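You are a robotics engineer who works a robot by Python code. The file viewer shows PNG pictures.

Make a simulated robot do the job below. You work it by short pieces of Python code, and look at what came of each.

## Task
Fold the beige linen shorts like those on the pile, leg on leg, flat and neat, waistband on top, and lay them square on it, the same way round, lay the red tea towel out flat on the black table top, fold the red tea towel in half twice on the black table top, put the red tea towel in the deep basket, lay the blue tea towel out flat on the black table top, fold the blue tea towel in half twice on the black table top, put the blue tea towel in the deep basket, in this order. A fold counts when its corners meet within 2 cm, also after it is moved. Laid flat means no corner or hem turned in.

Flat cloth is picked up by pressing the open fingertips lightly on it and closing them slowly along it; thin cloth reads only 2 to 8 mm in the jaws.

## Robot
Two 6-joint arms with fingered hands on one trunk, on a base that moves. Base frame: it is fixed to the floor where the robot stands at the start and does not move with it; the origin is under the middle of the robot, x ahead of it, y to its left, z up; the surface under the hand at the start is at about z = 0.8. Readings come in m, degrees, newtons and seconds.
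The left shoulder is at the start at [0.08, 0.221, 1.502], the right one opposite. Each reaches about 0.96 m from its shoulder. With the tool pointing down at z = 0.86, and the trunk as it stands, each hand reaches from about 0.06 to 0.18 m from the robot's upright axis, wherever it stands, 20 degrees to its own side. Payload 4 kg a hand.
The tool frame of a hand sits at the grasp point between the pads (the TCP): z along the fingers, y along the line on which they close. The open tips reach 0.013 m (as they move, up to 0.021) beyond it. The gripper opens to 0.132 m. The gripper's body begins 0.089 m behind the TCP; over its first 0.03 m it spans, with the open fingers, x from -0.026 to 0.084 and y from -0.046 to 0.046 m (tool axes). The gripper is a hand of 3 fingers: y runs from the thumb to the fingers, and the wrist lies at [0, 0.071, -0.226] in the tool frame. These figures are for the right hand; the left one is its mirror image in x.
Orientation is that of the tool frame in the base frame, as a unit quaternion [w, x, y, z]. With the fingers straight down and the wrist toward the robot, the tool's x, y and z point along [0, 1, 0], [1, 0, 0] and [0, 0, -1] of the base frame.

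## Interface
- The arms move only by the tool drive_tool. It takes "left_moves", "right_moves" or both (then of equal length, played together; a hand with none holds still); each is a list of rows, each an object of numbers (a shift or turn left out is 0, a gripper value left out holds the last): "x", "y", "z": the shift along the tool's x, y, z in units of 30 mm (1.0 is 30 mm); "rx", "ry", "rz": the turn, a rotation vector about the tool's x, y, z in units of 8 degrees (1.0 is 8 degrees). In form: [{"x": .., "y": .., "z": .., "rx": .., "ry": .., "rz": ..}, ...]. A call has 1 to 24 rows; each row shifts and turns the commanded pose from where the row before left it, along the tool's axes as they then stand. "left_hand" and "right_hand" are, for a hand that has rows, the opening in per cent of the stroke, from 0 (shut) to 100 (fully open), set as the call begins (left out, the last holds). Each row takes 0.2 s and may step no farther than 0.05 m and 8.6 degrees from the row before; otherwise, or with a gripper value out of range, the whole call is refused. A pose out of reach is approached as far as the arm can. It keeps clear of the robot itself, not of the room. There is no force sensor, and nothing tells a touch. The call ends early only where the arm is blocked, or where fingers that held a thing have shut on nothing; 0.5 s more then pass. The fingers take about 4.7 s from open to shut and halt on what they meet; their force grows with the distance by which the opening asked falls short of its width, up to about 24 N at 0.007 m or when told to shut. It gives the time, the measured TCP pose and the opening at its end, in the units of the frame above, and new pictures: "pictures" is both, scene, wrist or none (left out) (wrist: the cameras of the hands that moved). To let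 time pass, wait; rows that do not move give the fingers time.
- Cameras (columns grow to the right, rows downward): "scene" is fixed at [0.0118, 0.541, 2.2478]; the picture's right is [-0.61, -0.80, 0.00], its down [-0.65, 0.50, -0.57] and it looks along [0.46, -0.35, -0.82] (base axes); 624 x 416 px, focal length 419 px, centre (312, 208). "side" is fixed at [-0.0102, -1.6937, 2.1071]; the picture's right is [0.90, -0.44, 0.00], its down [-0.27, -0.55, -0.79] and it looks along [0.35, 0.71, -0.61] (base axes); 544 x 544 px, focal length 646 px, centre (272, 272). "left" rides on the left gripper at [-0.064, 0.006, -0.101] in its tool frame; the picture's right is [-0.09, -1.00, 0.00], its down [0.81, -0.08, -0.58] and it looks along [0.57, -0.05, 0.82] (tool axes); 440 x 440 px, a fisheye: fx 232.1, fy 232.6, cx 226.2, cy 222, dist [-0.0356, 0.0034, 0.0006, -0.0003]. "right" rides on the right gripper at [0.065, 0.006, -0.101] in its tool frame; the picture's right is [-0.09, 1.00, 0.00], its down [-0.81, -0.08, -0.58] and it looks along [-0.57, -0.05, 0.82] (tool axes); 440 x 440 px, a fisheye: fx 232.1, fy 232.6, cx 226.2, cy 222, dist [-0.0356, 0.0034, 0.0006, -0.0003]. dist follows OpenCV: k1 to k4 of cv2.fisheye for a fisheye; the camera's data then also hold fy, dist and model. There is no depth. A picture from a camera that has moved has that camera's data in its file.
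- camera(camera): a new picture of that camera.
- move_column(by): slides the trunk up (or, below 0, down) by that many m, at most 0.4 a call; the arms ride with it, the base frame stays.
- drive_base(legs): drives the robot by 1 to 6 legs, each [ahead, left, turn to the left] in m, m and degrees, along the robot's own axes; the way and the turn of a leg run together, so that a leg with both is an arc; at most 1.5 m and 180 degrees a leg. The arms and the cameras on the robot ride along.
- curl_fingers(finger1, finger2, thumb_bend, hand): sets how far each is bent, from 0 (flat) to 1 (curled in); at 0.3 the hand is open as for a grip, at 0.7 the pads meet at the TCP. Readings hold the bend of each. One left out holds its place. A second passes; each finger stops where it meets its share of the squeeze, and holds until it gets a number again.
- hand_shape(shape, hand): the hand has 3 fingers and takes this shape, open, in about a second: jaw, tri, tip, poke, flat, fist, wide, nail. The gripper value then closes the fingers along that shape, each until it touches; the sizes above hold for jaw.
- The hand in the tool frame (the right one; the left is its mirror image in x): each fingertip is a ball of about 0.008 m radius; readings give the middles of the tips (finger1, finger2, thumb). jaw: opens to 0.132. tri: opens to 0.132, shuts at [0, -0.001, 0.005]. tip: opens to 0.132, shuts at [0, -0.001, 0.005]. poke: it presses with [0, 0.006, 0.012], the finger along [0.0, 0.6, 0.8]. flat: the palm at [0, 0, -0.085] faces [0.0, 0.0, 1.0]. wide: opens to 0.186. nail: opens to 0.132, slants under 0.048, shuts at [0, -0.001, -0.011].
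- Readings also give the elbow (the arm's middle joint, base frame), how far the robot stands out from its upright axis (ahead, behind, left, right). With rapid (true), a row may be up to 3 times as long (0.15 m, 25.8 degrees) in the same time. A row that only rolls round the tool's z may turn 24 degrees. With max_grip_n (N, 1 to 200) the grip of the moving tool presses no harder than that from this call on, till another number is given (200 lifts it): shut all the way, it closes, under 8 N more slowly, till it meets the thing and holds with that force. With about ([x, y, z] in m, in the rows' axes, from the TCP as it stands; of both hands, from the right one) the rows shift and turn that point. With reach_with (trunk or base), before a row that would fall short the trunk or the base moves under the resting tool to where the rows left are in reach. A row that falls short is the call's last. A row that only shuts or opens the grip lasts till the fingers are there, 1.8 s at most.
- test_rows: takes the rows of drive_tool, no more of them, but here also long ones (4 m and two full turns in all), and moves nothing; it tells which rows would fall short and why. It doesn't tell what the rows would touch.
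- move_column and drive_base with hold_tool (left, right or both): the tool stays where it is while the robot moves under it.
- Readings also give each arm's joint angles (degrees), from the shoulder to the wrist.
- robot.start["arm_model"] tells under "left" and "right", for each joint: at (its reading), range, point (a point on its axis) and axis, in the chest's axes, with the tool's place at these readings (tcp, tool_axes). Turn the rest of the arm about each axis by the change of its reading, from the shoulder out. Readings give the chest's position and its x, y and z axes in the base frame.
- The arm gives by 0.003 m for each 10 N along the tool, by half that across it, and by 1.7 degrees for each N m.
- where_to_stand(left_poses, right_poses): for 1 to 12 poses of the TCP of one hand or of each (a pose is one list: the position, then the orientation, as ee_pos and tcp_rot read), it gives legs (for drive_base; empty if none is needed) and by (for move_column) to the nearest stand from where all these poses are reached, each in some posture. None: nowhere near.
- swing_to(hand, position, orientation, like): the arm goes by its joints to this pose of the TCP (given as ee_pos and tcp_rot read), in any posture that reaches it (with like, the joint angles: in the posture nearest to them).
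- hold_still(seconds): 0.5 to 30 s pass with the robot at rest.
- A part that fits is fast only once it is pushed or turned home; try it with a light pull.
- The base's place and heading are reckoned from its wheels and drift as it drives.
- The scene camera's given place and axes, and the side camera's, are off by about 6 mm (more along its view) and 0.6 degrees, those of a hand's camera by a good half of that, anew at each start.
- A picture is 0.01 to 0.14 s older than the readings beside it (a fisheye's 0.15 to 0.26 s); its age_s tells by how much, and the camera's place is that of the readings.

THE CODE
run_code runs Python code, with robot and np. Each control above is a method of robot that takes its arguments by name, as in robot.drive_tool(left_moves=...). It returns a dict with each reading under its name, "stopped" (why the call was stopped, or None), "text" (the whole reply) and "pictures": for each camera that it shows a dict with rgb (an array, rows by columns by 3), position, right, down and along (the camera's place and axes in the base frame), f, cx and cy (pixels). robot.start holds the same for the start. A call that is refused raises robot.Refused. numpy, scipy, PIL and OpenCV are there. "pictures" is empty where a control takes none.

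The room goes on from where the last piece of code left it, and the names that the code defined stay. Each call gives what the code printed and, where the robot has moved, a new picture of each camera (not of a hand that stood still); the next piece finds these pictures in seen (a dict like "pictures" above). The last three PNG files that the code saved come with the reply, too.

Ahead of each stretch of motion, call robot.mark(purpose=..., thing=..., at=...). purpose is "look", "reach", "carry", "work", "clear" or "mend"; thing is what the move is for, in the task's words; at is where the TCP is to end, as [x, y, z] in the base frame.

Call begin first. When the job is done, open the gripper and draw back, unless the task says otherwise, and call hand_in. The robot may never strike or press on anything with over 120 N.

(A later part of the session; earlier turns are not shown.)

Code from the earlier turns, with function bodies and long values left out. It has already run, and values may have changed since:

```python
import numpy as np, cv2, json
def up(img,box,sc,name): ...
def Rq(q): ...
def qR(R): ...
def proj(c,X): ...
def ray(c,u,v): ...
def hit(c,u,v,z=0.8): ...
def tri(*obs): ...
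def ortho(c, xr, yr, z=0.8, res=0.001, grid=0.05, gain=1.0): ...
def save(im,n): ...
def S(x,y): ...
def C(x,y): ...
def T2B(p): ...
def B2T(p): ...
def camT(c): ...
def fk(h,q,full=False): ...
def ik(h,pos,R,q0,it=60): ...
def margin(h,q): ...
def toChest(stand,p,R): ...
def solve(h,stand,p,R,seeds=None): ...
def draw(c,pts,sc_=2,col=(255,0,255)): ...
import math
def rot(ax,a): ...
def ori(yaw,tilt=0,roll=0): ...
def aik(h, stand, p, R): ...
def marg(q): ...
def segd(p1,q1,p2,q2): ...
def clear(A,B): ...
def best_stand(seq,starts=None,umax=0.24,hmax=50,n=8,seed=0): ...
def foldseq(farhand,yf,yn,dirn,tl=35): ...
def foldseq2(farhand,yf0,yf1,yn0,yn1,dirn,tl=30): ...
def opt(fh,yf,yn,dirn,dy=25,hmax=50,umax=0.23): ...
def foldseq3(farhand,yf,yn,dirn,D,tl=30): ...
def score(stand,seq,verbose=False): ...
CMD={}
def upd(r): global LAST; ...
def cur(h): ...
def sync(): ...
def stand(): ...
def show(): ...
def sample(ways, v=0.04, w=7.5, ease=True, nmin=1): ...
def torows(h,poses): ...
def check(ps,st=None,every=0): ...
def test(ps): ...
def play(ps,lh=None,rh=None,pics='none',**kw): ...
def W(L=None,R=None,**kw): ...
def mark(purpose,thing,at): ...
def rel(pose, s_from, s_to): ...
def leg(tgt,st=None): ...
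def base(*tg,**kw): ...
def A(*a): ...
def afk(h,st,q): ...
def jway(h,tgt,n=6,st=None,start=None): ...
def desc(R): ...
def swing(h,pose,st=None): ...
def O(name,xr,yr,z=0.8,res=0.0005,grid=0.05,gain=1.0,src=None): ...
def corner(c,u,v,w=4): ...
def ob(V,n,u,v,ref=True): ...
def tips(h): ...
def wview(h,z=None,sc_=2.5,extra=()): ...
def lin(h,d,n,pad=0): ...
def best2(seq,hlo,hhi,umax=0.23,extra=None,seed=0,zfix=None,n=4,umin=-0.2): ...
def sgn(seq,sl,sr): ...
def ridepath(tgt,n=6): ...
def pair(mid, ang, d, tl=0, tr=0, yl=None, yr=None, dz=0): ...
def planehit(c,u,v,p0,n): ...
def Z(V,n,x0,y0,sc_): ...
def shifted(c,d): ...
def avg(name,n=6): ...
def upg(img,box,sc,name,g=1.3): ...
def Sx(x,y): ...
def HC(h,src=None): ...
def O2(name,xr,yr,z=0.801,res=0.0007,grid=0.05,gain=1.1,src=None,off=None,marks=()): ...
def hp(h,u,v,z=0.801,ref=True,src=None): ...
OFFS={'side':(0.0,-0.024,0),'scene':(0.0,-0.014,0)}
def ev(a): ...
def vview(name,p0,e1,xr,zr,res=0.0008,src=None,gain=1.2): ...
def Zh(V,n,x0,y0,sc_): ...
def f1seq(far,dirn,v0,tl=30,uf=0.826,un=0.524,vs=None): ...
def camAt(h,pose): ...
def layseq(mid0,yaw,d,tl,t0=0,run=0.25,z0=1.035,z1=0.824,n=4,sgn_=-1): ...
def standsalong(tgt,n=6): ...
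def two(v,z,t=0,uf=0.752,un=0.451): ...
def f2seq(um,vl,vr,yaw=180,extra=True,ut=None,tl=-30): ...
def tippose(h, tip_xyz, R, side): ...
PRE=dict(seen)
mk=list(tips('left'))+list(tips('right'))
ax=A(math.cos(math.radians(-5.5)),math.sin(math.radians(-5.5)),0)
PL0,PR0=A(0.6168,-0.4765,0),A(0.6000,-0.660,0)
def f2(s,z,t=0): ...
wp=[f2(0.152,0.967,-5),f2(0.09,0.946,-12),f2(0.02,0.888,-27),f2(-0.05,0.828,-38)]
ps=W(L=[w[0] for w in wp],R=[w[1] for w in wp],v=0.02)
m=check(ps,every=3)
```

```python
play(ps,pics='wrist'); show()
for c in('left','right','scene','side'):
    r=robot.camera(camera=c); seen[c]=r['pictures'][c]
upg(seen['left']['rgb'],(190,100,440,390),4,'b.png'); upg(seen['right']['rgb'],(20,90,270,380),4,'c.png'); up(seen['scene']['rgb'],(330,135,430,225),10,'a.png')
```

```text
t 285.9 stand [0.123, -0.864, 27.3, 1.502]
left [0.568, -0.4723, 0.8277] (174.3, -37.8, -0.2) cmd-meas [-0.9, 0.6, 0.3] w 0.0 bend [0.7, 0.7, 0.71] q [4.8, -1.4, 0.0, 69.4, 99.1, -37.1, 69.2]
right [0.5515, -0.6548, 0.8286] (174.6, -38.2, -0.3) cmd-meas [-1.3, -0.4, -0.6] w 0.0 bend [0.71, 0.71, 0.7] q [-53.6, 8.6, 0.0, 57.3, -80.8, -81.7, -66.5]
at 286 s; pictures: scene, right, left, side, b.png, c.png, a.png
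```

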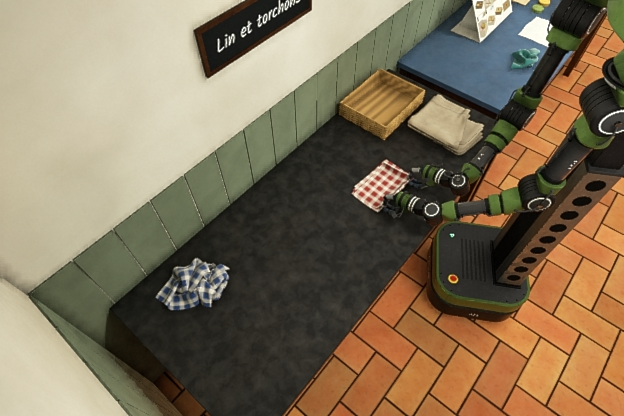

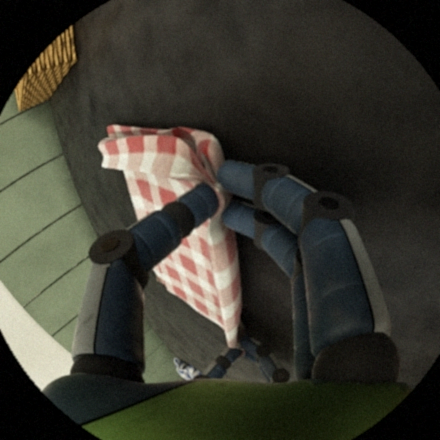

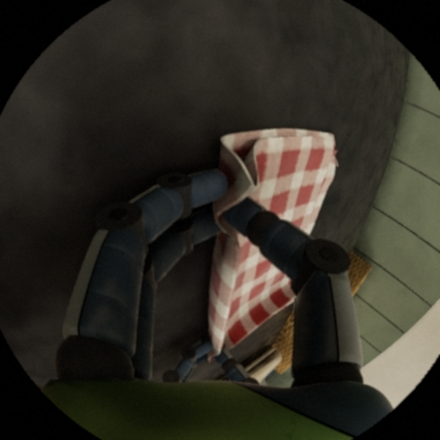

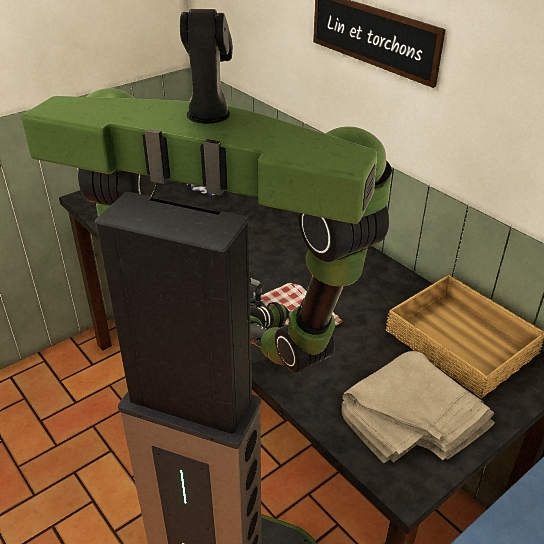

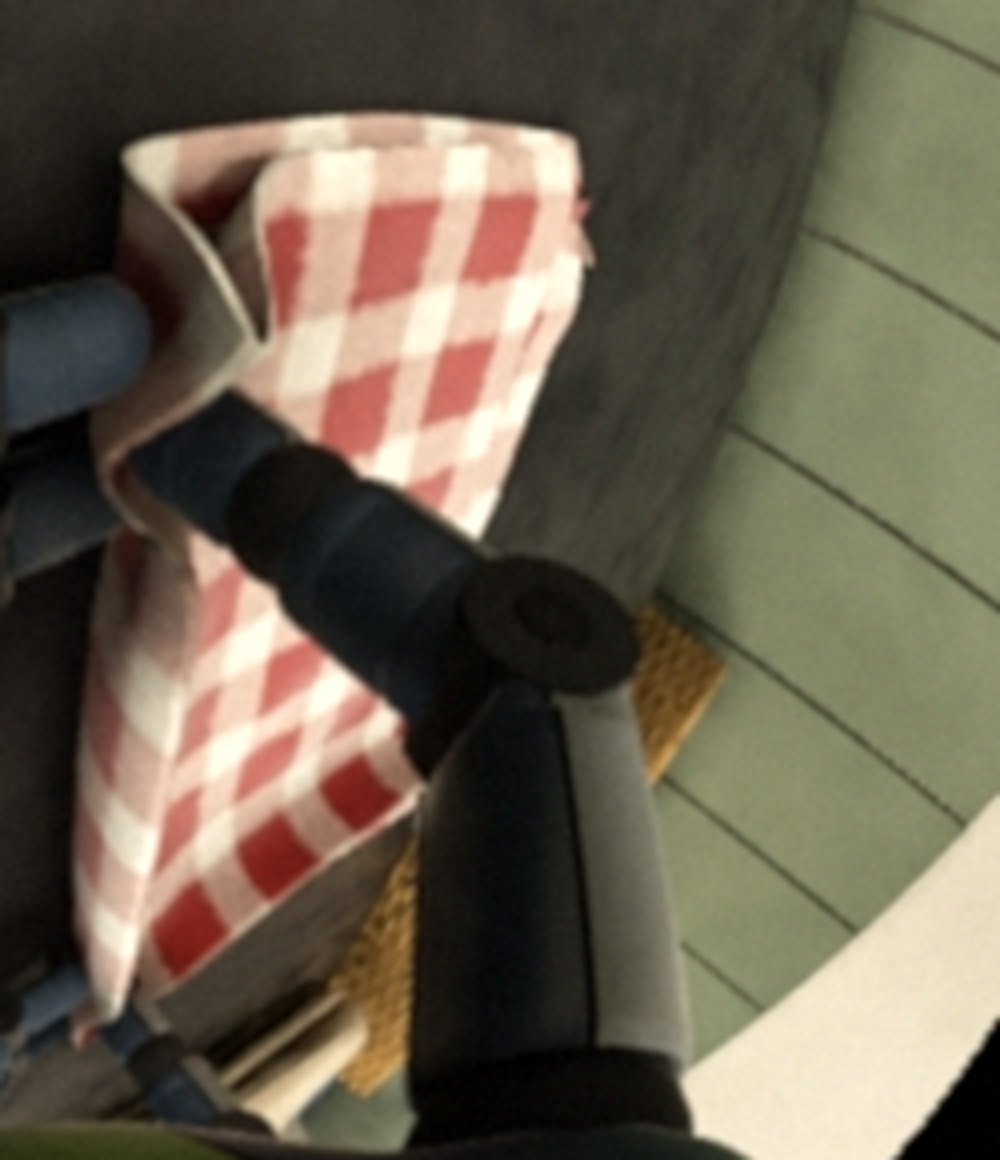

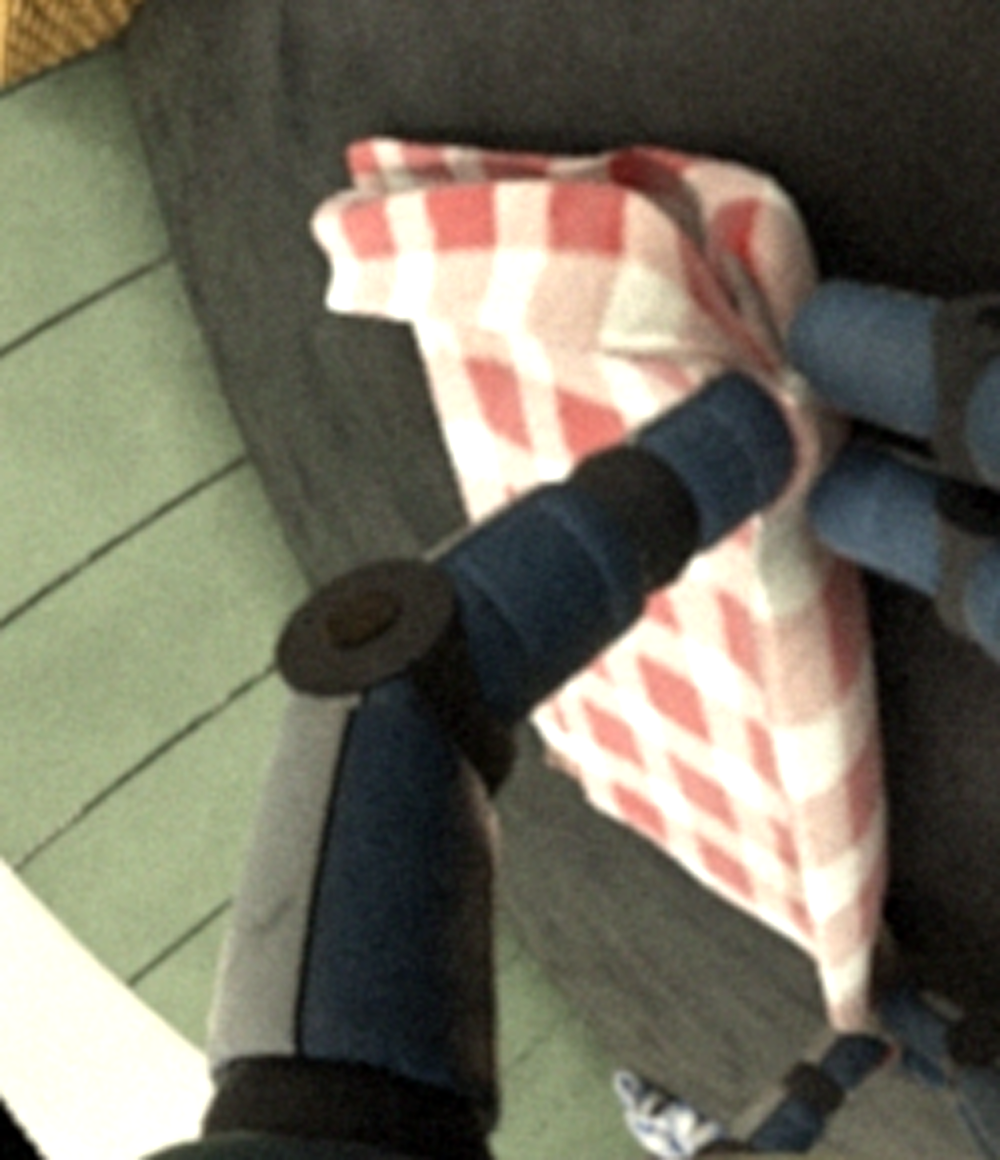

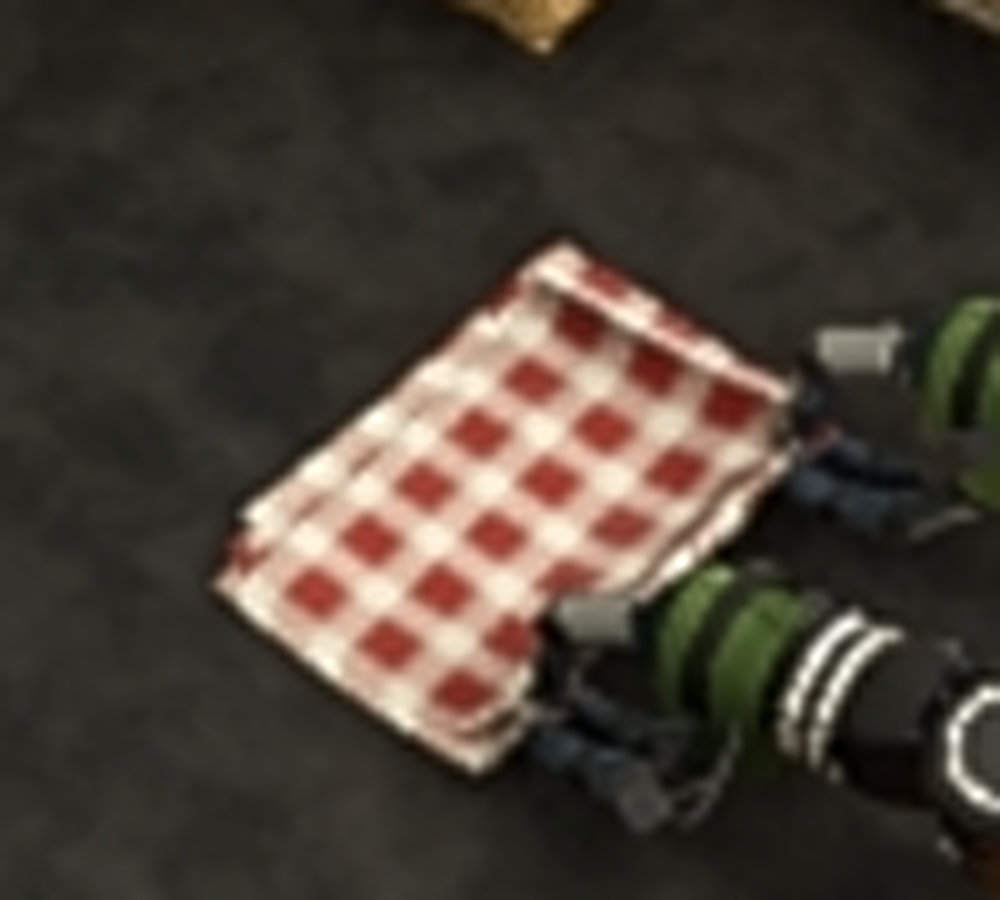

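```python
mk=list(tips('left'))+list(tips('right'))
save(O2('left',(0.52,0.80),(-0.74,-0.42),res=0.0004,z=0.806,marks=mk),'b.png'); save(O2('right',(0.52,0.80),(-0.74,-0.42),res=0.0004,z=0.806,marks=mk),'c.png')
OFFS['scene']=(0.024,-0.026,0)
save(O2('scene',(0.52,0.80),(-0.74,-0.42),res=0.0004,z=0.806,marks=mk),'a.png')
```

```text
at 286 s; pictures: b.png, c.png, a.png
```

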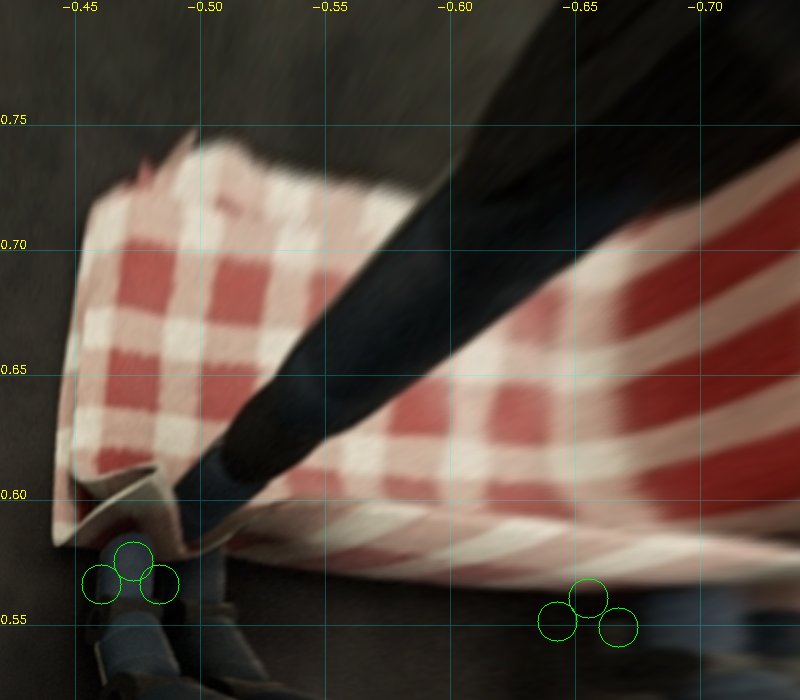

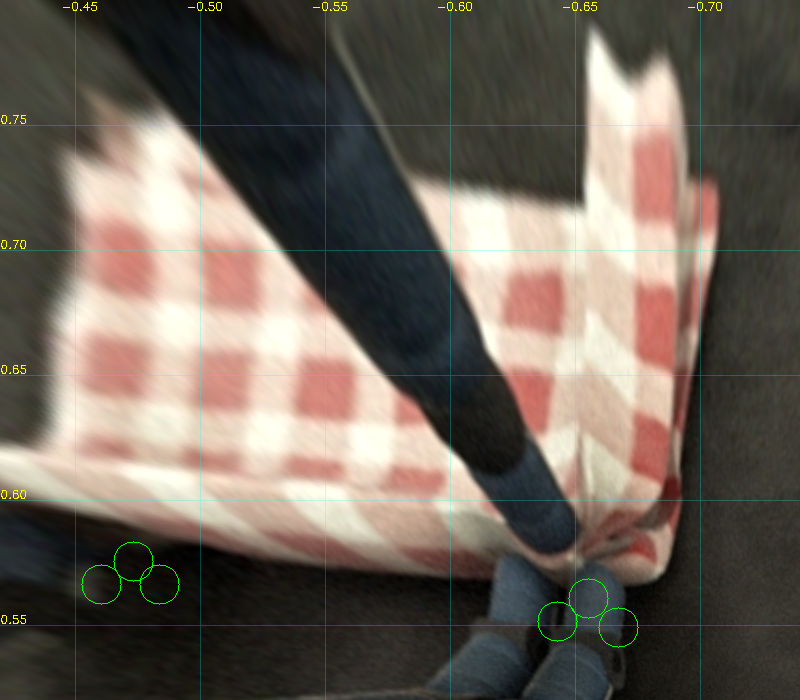

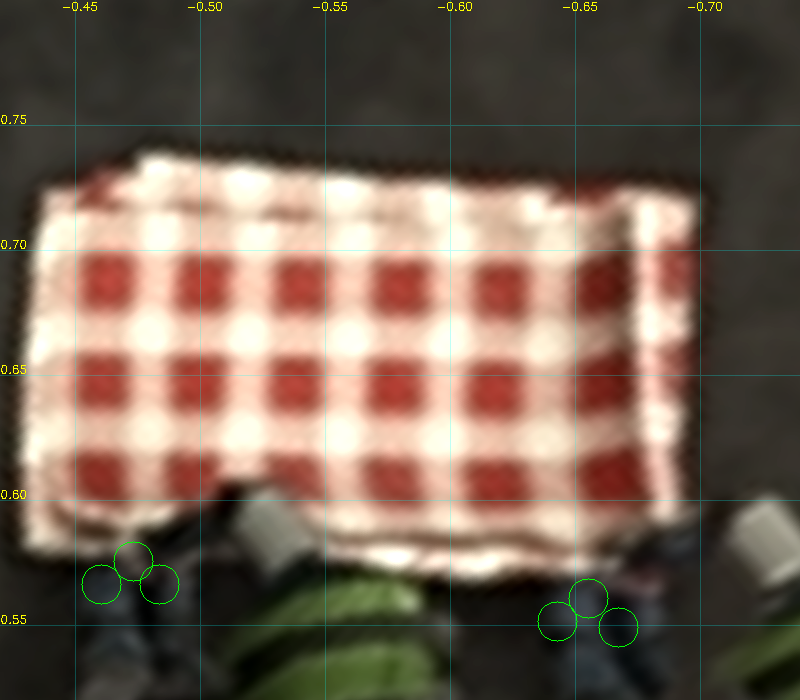

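```python
mark('clear','red tea towel',(0.55,-0.47,0.87))
wp=[f2(-0.054,0.831,-34)]
play(W(L=[w[0] for w in wp],R=[w[1] for w in wp],nmin=4),lh=16,rh=16); show()
wp=[f2(-0.075,0.845,-28),f2(-0.08,0.875,-15)]
ps=W(L=[w[0] for w in wp],R=[w[1] for w in wp],v=0.02); check(ps); play(ps,pics='wrist'); show()
for c in('left','right','scene','side'):
    r=robot.camera(camera=c); seen[c]=r['pictures'][c]
save(O2('left',(0.52,0.80),(-0.74,-0.42),res=0.0004,z=0.806),'b.png'); save(O2('right',(0.52,0.80),(-0.74,-0.42),res=0.0004,z=0.806),'c.png');save(O2('scene',(0.52,0.80),(-0.74,-0.42),res=0.0004,z=0.806),'a.png')
```

```text
t 287.4 stand [0.123, -0.864, 27.3, 1.502]
left [0.5637, -0.4716, 0.83] (174.4, -34.1, -0.2) cmd-meas [-0.6, 0.3, 1.0] w 0.0224 bend [0.63, 0.64, 0.63] q [4.3, -1.9, 0.0, 72.6, 89.6, -35.4, 78.6]
right [0.5475, -0.6548, 0.8309] (174.8, -34.2, -0.0) cmd-meas [-1.3, -0.0, 0.1] w 0.0214 bend [0.64, 0.64, 0.63] q [-52.7, 7.2, 0.0, 62.1, -76.8, -80.2, -71.0]
rows 5 margin (33.6, 'right', 1, [-54.0, 4.0, 71.0, -69.0, -81.0, -77.0]) clear (0.031, 1) jump 16 minj4 65
t 289.0 stand [0.123, -0.864, 27.3, 1.502]
left [0.538, -0.4692, 0.8744] (174.5, -15.0, -0.2) cmd-meas [-0.8, 0.3, 0.6] w 0.0222 bend [0.63, 0.64, 0.63] q [1.1, -2.5, 0.0, 90.2, 39.7, -45.2, 128.5]
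right [0.5218, -0.6526, 0.8754] (174.5, -15.2, 0.0) cmd-meas [-1.4, 0.3, -0.4] w 0.0214 bend [0.64, 0.64, 0.63] q [-48.1, 2.7, 0.0, 84.6, -55.3, -80.9, -92.9]
at 289 s; pictures: scene, right, left, side, b.png, c.png, a.png
```

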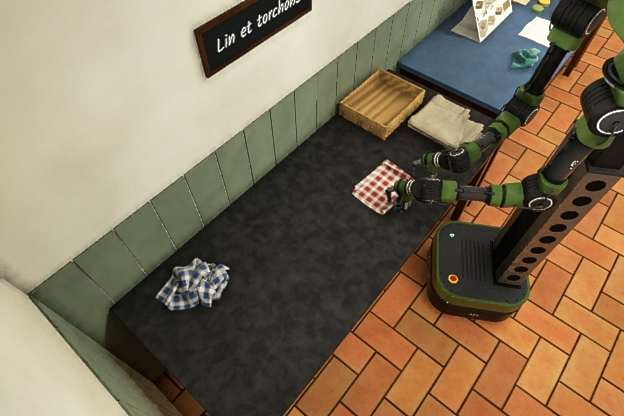

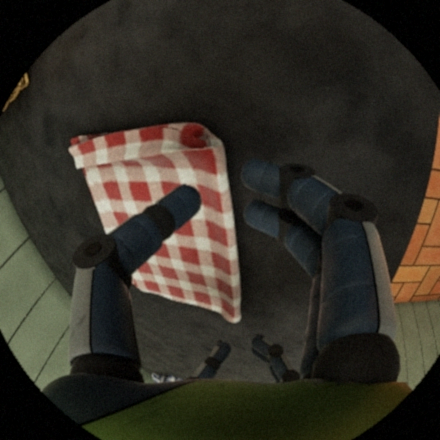

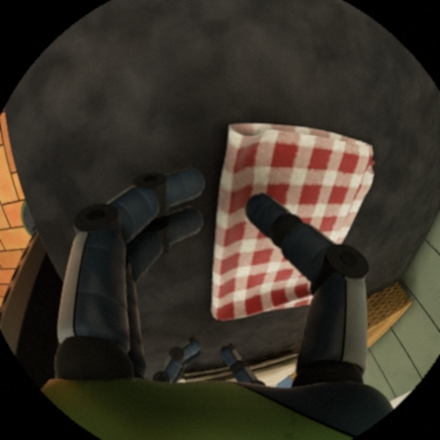

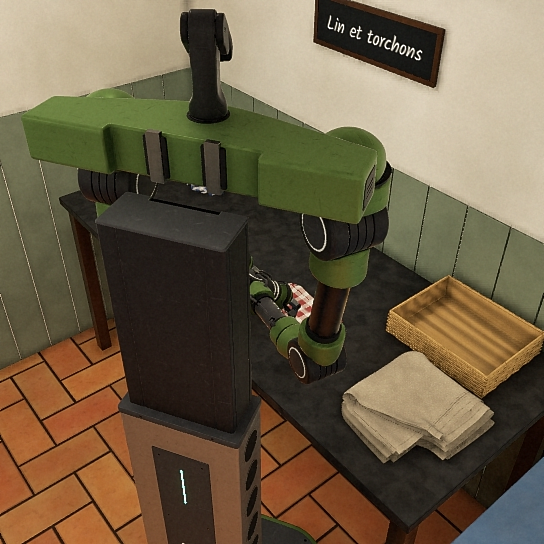

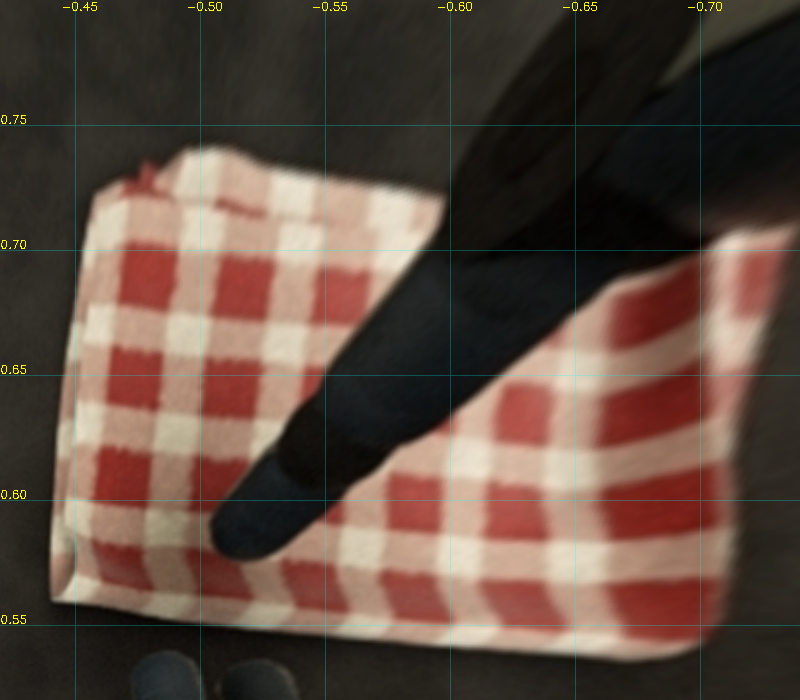

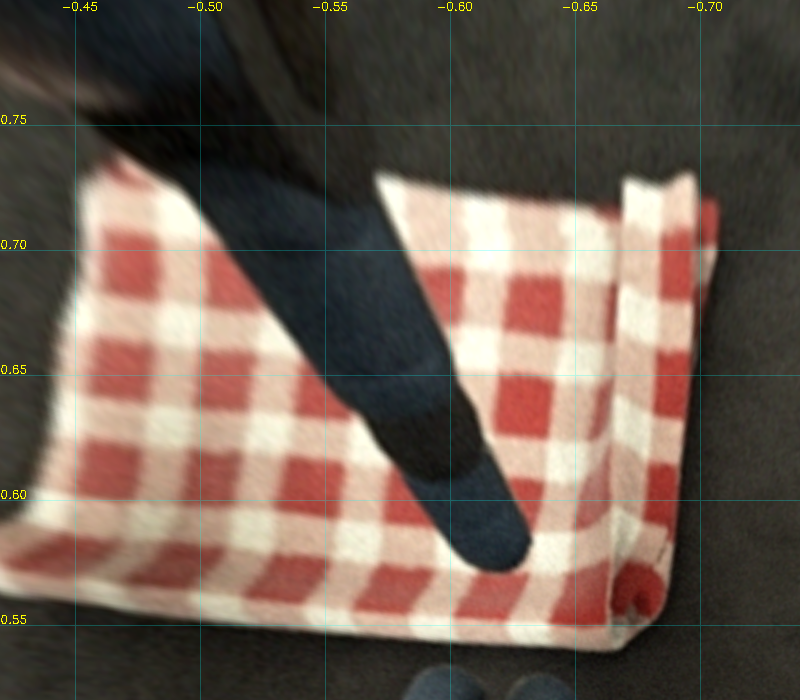

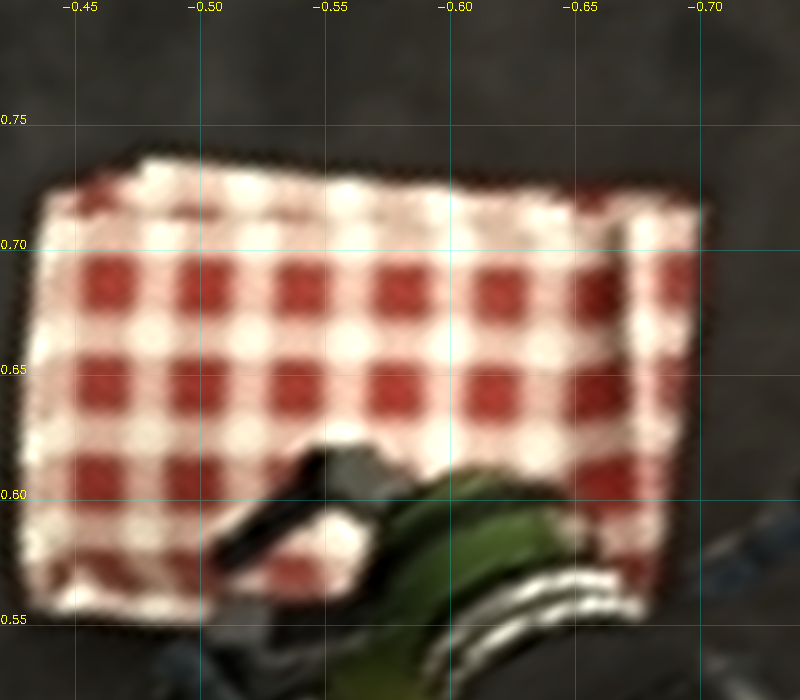

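```python
mark('mend','red tea towel',(0.715,-0.50,0.82))
ps=W(L=[(A(0.72,-0.505,0.852),ori(172))],R=[(A(0.665,-0.672,0.862),ori(172,0,-4))],v=0.04); m=check(ps,every=3)
if m[0]>5 and m[1]>0.02:
    play(ps,lh=8,rh=8,pics='wrist'); show()
def avg(c,n=4):
    ims=[robot.camera(camera=c)['pictures'][c] for i in range(n)]
    d=dict(ims[-1]); d['rgb']=np.mean([i['rgb'].astype(float) for i in ims],0).astype(np.uint8); seen[c]=d; return d
avg('left'); avg('right')
upg(seen['left']['rgb'],(170,80,310,220),7,'a.png')
save(O2('left',(0.66,0.78),(-0.56,-0.42),res=0.00015,z=0.806,grid=0.01),'b.png'); upg(seen['right']['rgb'],(100,220,300,370),5,'c.png')
```

```text
0 {'left': [-1.0, -0.0, 88.0, 37.0, -45.0, 131.0], 'right': [-46.0, 2.0, 85.0, -53.0, -79.0, -94.0]} 0.035
3 {'left': [-9.0, 18.0, 65.0, 26.0, -43.0, 142.0], 'right': [-31.0, 6.0, 81.0, -43.0, -69.0, -104.0]} 0.042
6 {'left': [-14.0, 39.0, 30.0, 25.0, -34.0, 142.0], 'right': [-22.0, 12.0, 75.0, -34.0, -64.0, -112.0]} 0.048
rows 7 margin (16.1, 'left', 6, [-14.0, 39.0, 30.0, 25.0, -34.0, 142.0]) clear (0.035, 0) jump 13 minj4 30
t 291.7 stand [0.123, -0.864, 27.3, 1.502]
left [0.7211, -0.5054, 0.8518] (172.1, -0.0, -0.2) cmd-meas [-1.1, 0.4, 0.2] w 0.0106 bend [0.67, 0.67, 0.67] q [-13.8, 38.9, 0.0, 30.6, 24.4, -33.8, 142.5]
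right [0.6669, -0.6727, 0.862] (171.9, 0.0, -3.9) cmd-meas [-1.9, 0.7, 0.0] w 0.011 bend [0.67, 0.67, 0.67] q [-21.9, 12.1, 0.0, 74.9, -34.7, -64.4, -112.3]
at 292 s; pictures: scene, right, left, side, a.png, b.png, c.png
```

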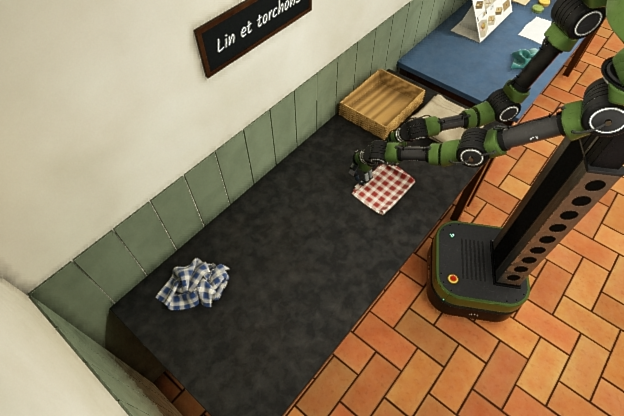

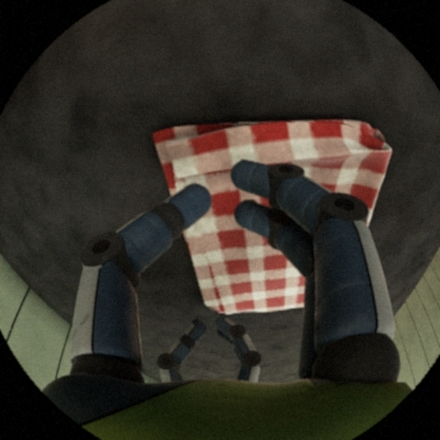

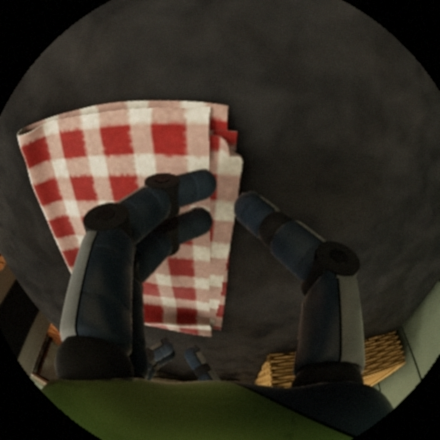

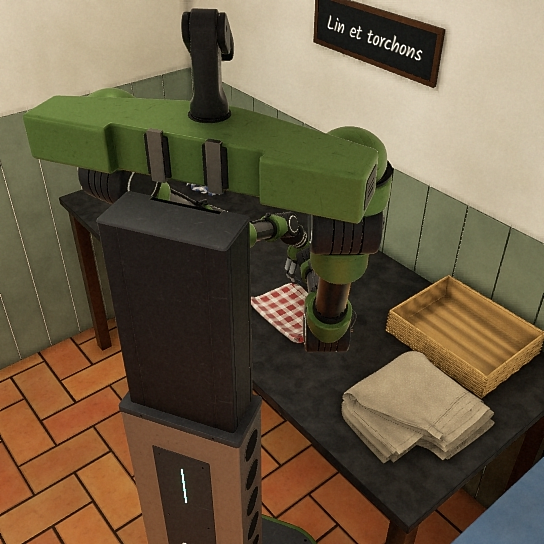

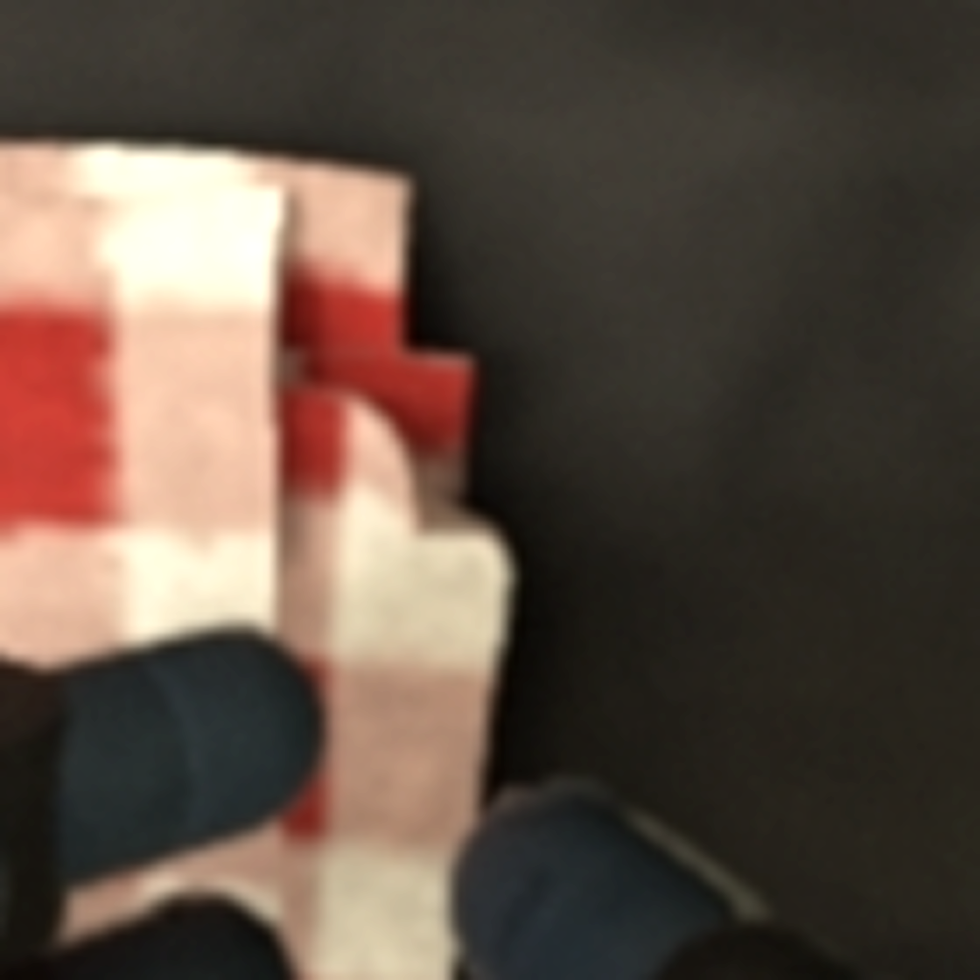

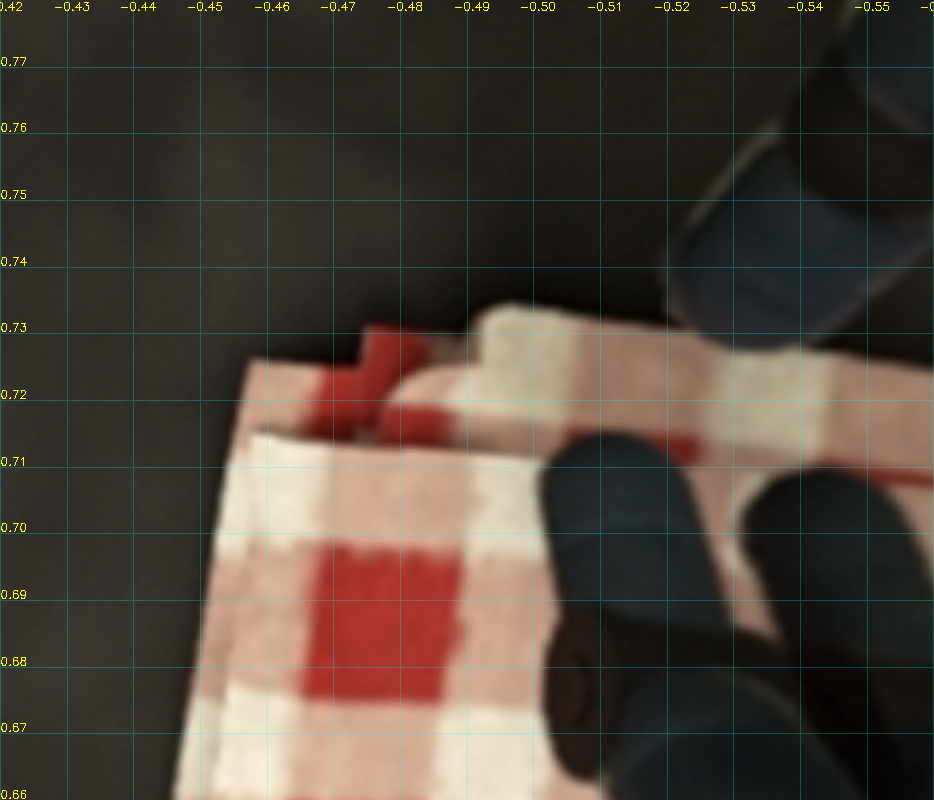

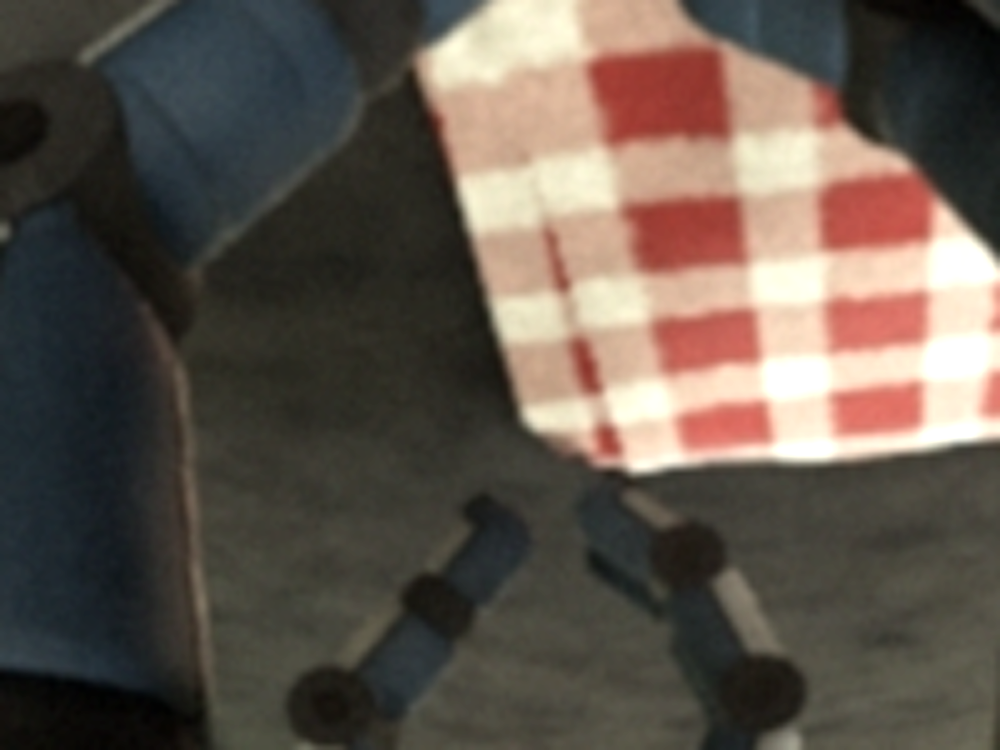

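```python
save(np.hstack([O2('right',(0.52,0.76),(-0.74,-0.60),res=0.0003,z=z_,grid=0.02) for z_ in(0.81,0.825)]),'a.png')
upg(seen['right']['rgb'],(135,105,400,260),4,'b.png'); upg(seen['left']['rgb'],(120,270,260,360),8,'c.png')
print(HC('right')['position'],HC('left')['position'])
```

```text
[ 0.65025014 -0.73885434  0.96085077] [ 0.72580041 -0.44207089  0.95348624]
at 292 s; pictures: a.png, b.png, c.png
```

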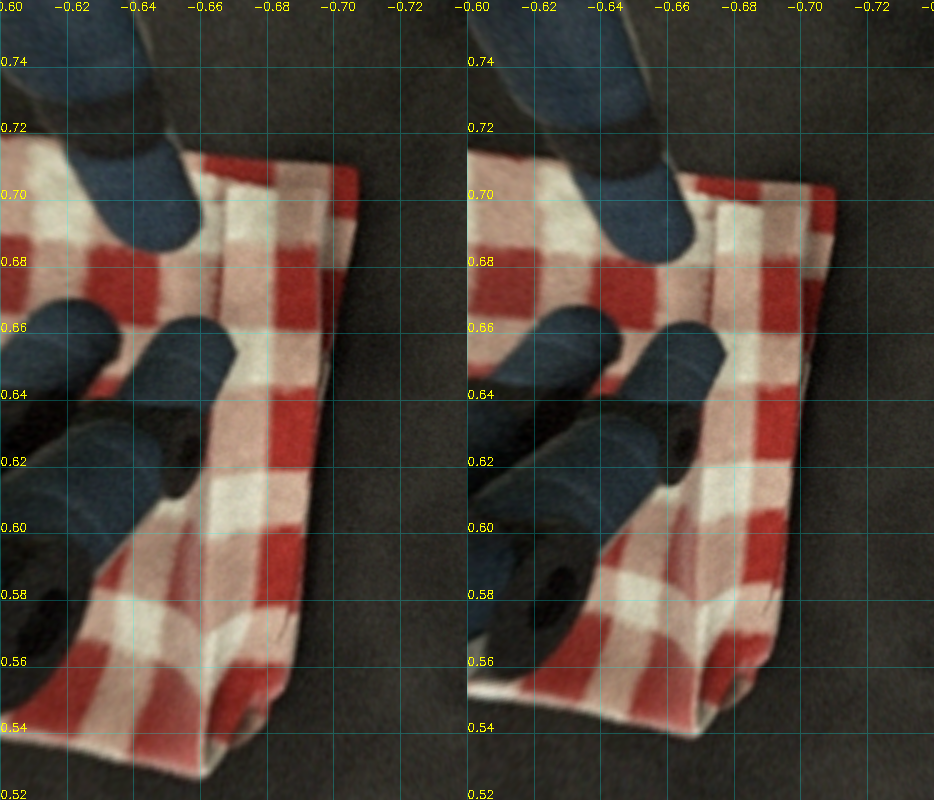

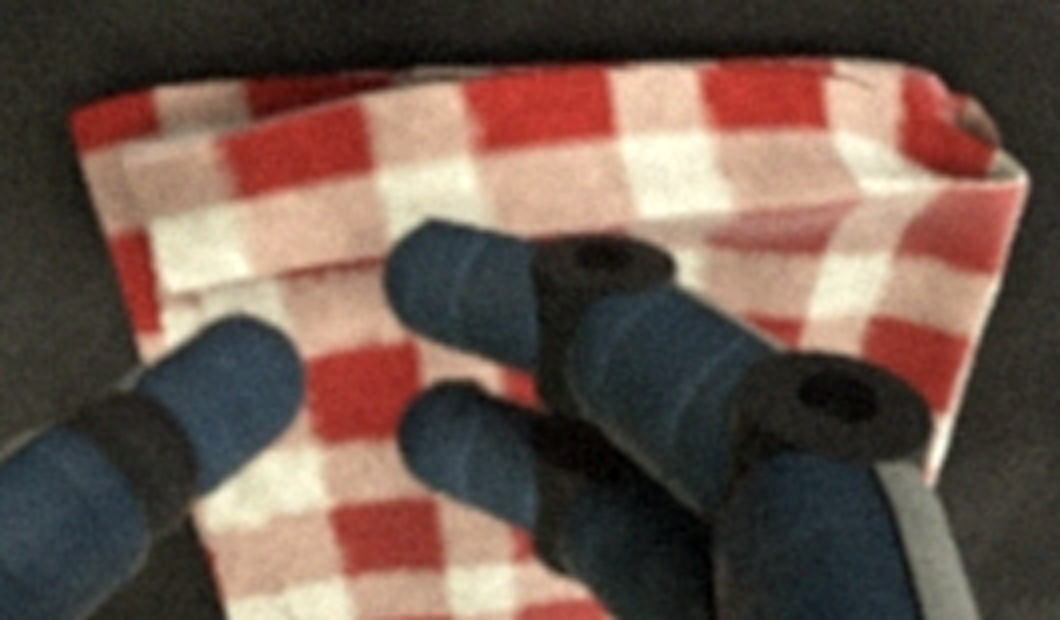

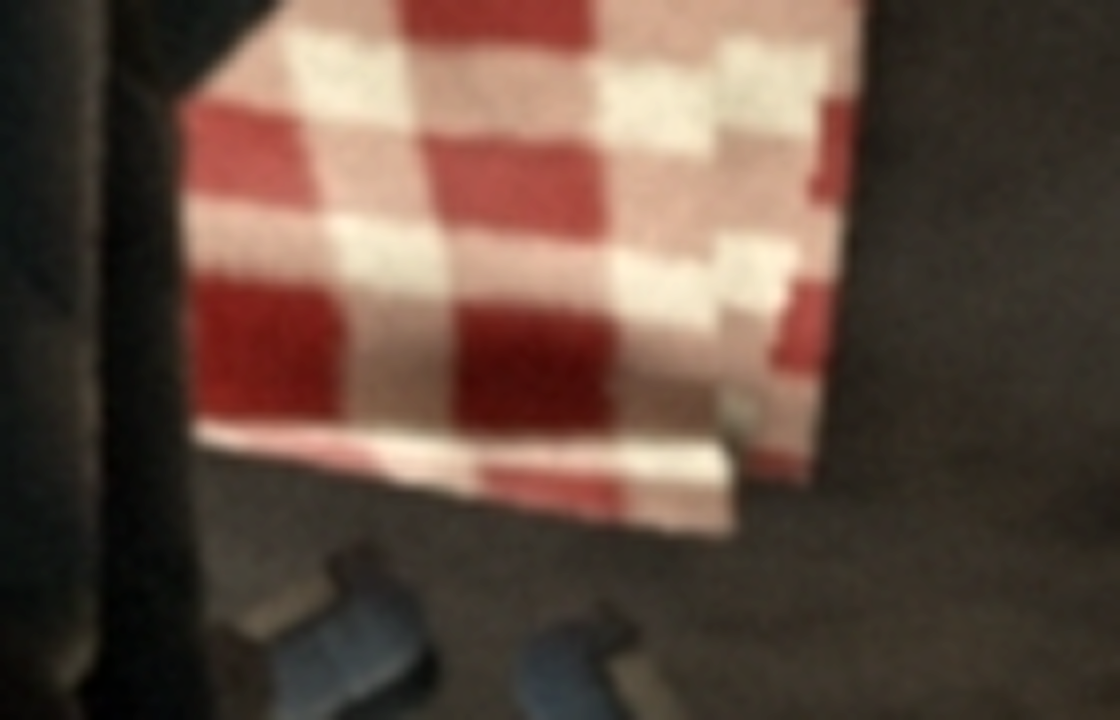

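```python
cl,cr=HC('left'),HC('right')
print('crest',tri((cr,177.5,178.8),(cl,211.3,325)))
print('apex top',tri((cr,165.5,143),(cl,211.9,336.3)))
print('apex bot',tri((cr,153,133.8),(cl,221,330.6)))
print('FT corner',tri((cl,170+283/7,80+187/7),(cr,100+630/5,220+472/5)))
print('FB end',tri((cl,170+510/7,80+550/7),(cr,100+522/5,220+420/5)))
print('near crest end', [hit(cr,135+1025/4,105+180/4,z).round(4) for z in(0.81,0.82,0.83)])
print('fold2 apex left',[hit(cl,18,134,z).round(4) for z in(0.805,0.81,0.815)])
```

```text
crest (array([ 0.69891737, -0.67336019,  0.82298046]), [0.0005, 0.0005])
apex top (array([ 0.69719539, -0.70074123,  0.82418302]), [0.0006, 0.0006])
apex bot (array([ 0.70752192, -0.70675828,  0.81274319]), [0.0004, 0.0004])
FT corner (array([ 0.71624923, -0.45784912,  0.80950683]), [0.0008, 0.0008])
FB end (array([ 0.73548659, -0.49331015,  0.80992514]), [0.0013, 0.0013])
near crest end [array([ 0.5272, -0.6602,  0.81  ]), array([ 0.5353, -0.6654,  0.82  ]), array([ 0.5435, -0.6706,  0.83  ])]
fold2 apex left [array([ 0.5409, -0.4429,  0.805 ]), array([ 0.5471, -0.4429,  0.81  ]), array([ 0.5533, -0.4429,  0.815 ])]
at 292 s; pictures: none, as the robot has not moved
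```

```python
ims=[]
for z_ in(0.804,0.807,0.810):
    ims.append(np.vstack([O2(h,(0.69,0.75),(-0.68,-0.44),res=0.0005,z=z_,grid=0.02,gain=1.0) for h in('left','right')]))
save(cv2.resize(np.vstack(ims),None,fx=1.6,fy=1.6),'a.png')
for yaw in(174,165):
  for t0 in(15,5):
    seq=[((A(0.742,-0.515,0.815),ori(yaw,t0)),None),((A(0.56,-0.505,0.965),ori(yaw,-10)),None),((A(0.42,-0.495,0.86),ori(yaw,-30)),None)]
    print(yaw,t0,'here',round(score(stand(),seq),1),best2(seq,10,45,umax=0.22,extra=sgn(seq,1,0),n=2,zfix=1.502),best2(seq,10,45,umax=0.22,extra=sgn(seq,1,0),n=2))
    for dz in(0.05,0.1): print('  lower',dz,round(score(stand()[:3]+(1.502-dz,),seq),1))
```

```text
174 15 here -52.4 ((0.215, -0.906, 10.0, 1.502), 22.0) ((0.194, -0.992, 18.4, 1.375), 24.8)
  lower 0.05 -38.6
  lower 0.1 -26.1
174 5 here -38.1 ((0.2, -0.901, 10.7, 1.502), 27.0) ((0.211, -0.992, 25.6, 1.393), 28.2)
  lower 0.05 -23.5
  lower 0.1 3.9
165 15 here -52.7 ((0.21, -0.832, 13.1, 1.502), 22.2) ((0.217, -0.931, 29.6, 1.378), 23.7)
  lower 0.05 -38.8
  lower 0.1 -26.3
165 5 here -39.3 ((0.216, -0.847, 18.6, 1.502), 26.4) ((0.207, -0.932, 30.9, 1.39), 27.0)
  lower 0.05 -24.8
  lower 0.1 1.8
at 292 s; pictures: a.png
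```

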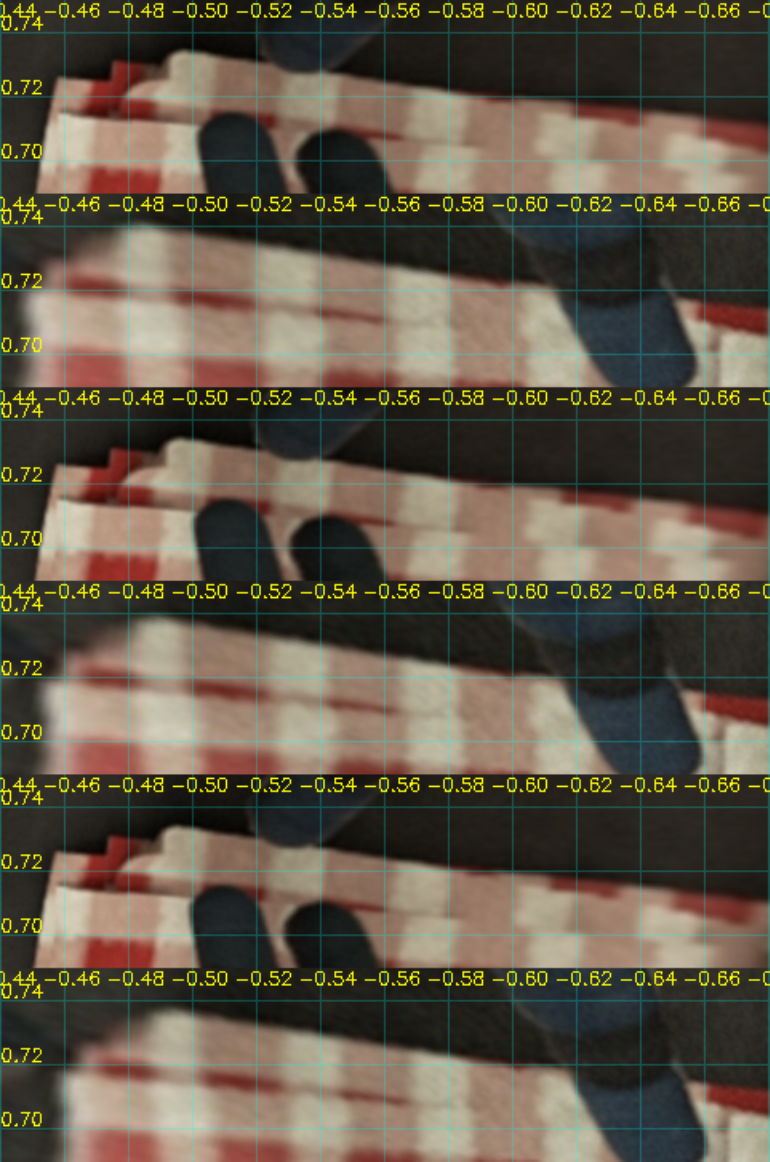

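```python
S9=(0.215,-0.875,17,1.502)
park=(A(0.63,-0.80,0.90),ori(160))
seq=[((A(0.745,-0.506,0.815),ori(168,14)),park),((A(0.56,-0.495,0.965),ori(168,-10)),park),((A(0.41,-0.48,0.84),ori(168,-35)),park)]
print(score(S9,seq,True))
for s_ in standsalong(S9,3): print(np.round(s_,3),round(score(s_,[(CMD['left'],CMD['right'])],True),1))
```

```text
{'left': [-2.0, 26.0, 47.0, 15.0, -51.0, 146.0], 'right': [-37.0, -5.0, 101.0, -38.0, -85.0, -106.0]} clr 0.100
{'left': [20.0, -16.0, 119.0, 37.0, -70.0, 129.0], 'right': [-37.0, -5.0, 101.0, -38.0, -85.0, -106.0]} clr 0.177
{'left': [74.0, -23.0, 92.0, 71.0, -96.0, 66.0], 'right': [-37.0, -5.0, 101.0, -38.0, -85.0, -106.0]} clr 0.158
14.632857129715397
{'left': [-14.0, 39.0, 30.0, 25.0, -34.0, 142.0], 'right': [-22.0, 12.0, 75.0, -34.0, -64.0, -112.0]} clr 0.048
[ 0.123 -0.864 27.3    1.502] -1.9
{'left': [-9.0, 26.0, 52.0, 21.0, -43.0, 146.0], 'right': [-29.0, 11.0, 76.0, -35.0, -66.0, -109.0]} clr 0.043
[ 0.154 -0.866 23.867  1.502] 17.3
{'left': [-4.0, 17.0, 65.0, 21.0, -48.0, 146.0], 'right': [-35.0, 11.0, 76.0, -36.0, -68.0, -107.0]} clr 0.039
[ 0.184 -0.87  20.433  1.502] 15.8
{'left': [2.0, 10.0, 75.0, 22.0, -51.0, 144.0], 'right': [-42.0, 11.0, 76.0, -37.0, -70.0, -104.0]} clr 0.035
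[ 0.215 -0.875 17.     1.502] 13.8
at 292 s; pictures: none, as the robot has not moved
```

```python
mark('mend','red tea towel',(0.73,-0.506,0.818))
r=base(S9,hold_tool='both')
def thumbpose(xyz,R,half): return (A(*xyz)-R@A(0,-half,0.004),R)
Rs=ori(171,14)
tp=thumbpose((0.752,-0.507,0.826),Rs,0.0185)
ps=W(L=[(A(0.73,-0.506,0.848),ori(171,10)),tp],R=[(A(0.655,-0.73,0.89),ori(167)),park],v=0.035); m=check(ps)
play(ps,lh=15,pics='wrist'); show(); print(tips('left').round(4))
avg('left'); save(O2('left',(0.66,0.78),(-0.56,-0.42),res=0.00015,z=0.809,grid=0.01,marks=list(tips('left'))),'b.png')
```

```text
legs [[0.0816, -0.0447, -10.3]] -> [0.213, -0.879, 17.1, 1.502]
rows 6 margin (22.1, 'left', 5, [-1.0, 24.0, 55.0, 13.0, -55.0, 150.0]) clear (0.036, 0) jump 6 minj4 55
t 296.6 stand [0.213, -0.879, 17.1, 1.502]
left [0.7359, -0.5045, 0.8347] (171.0, 13.6, 0.1) cmd-meas [-0.6, 0.1, -0.3] w 0.019 bend [0.64, 0.64, 0.64] q [-1.7, 24.0, 0.0, 55.0, 13.0, -55.3, 150.2]
right [0.6297, -0.8006, 0.9006] (160.2, 0.1, -0.2) cmd-meas [0.3, 0.6, -0.6] w 0.011 bend [0.67, 0.67, 0.67] q [-36.7, -4.6, 0.0, 101.2, -38.2, -84.6, -106.6]
[[ 0.7189 -0.4896  0.8337]
 [ 0.7159 -0.514   0.834 ]
 [ 0.7531 -0.5073  0.8261]]
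at 297 s; pictures: scene, right, left, side, b.png
```

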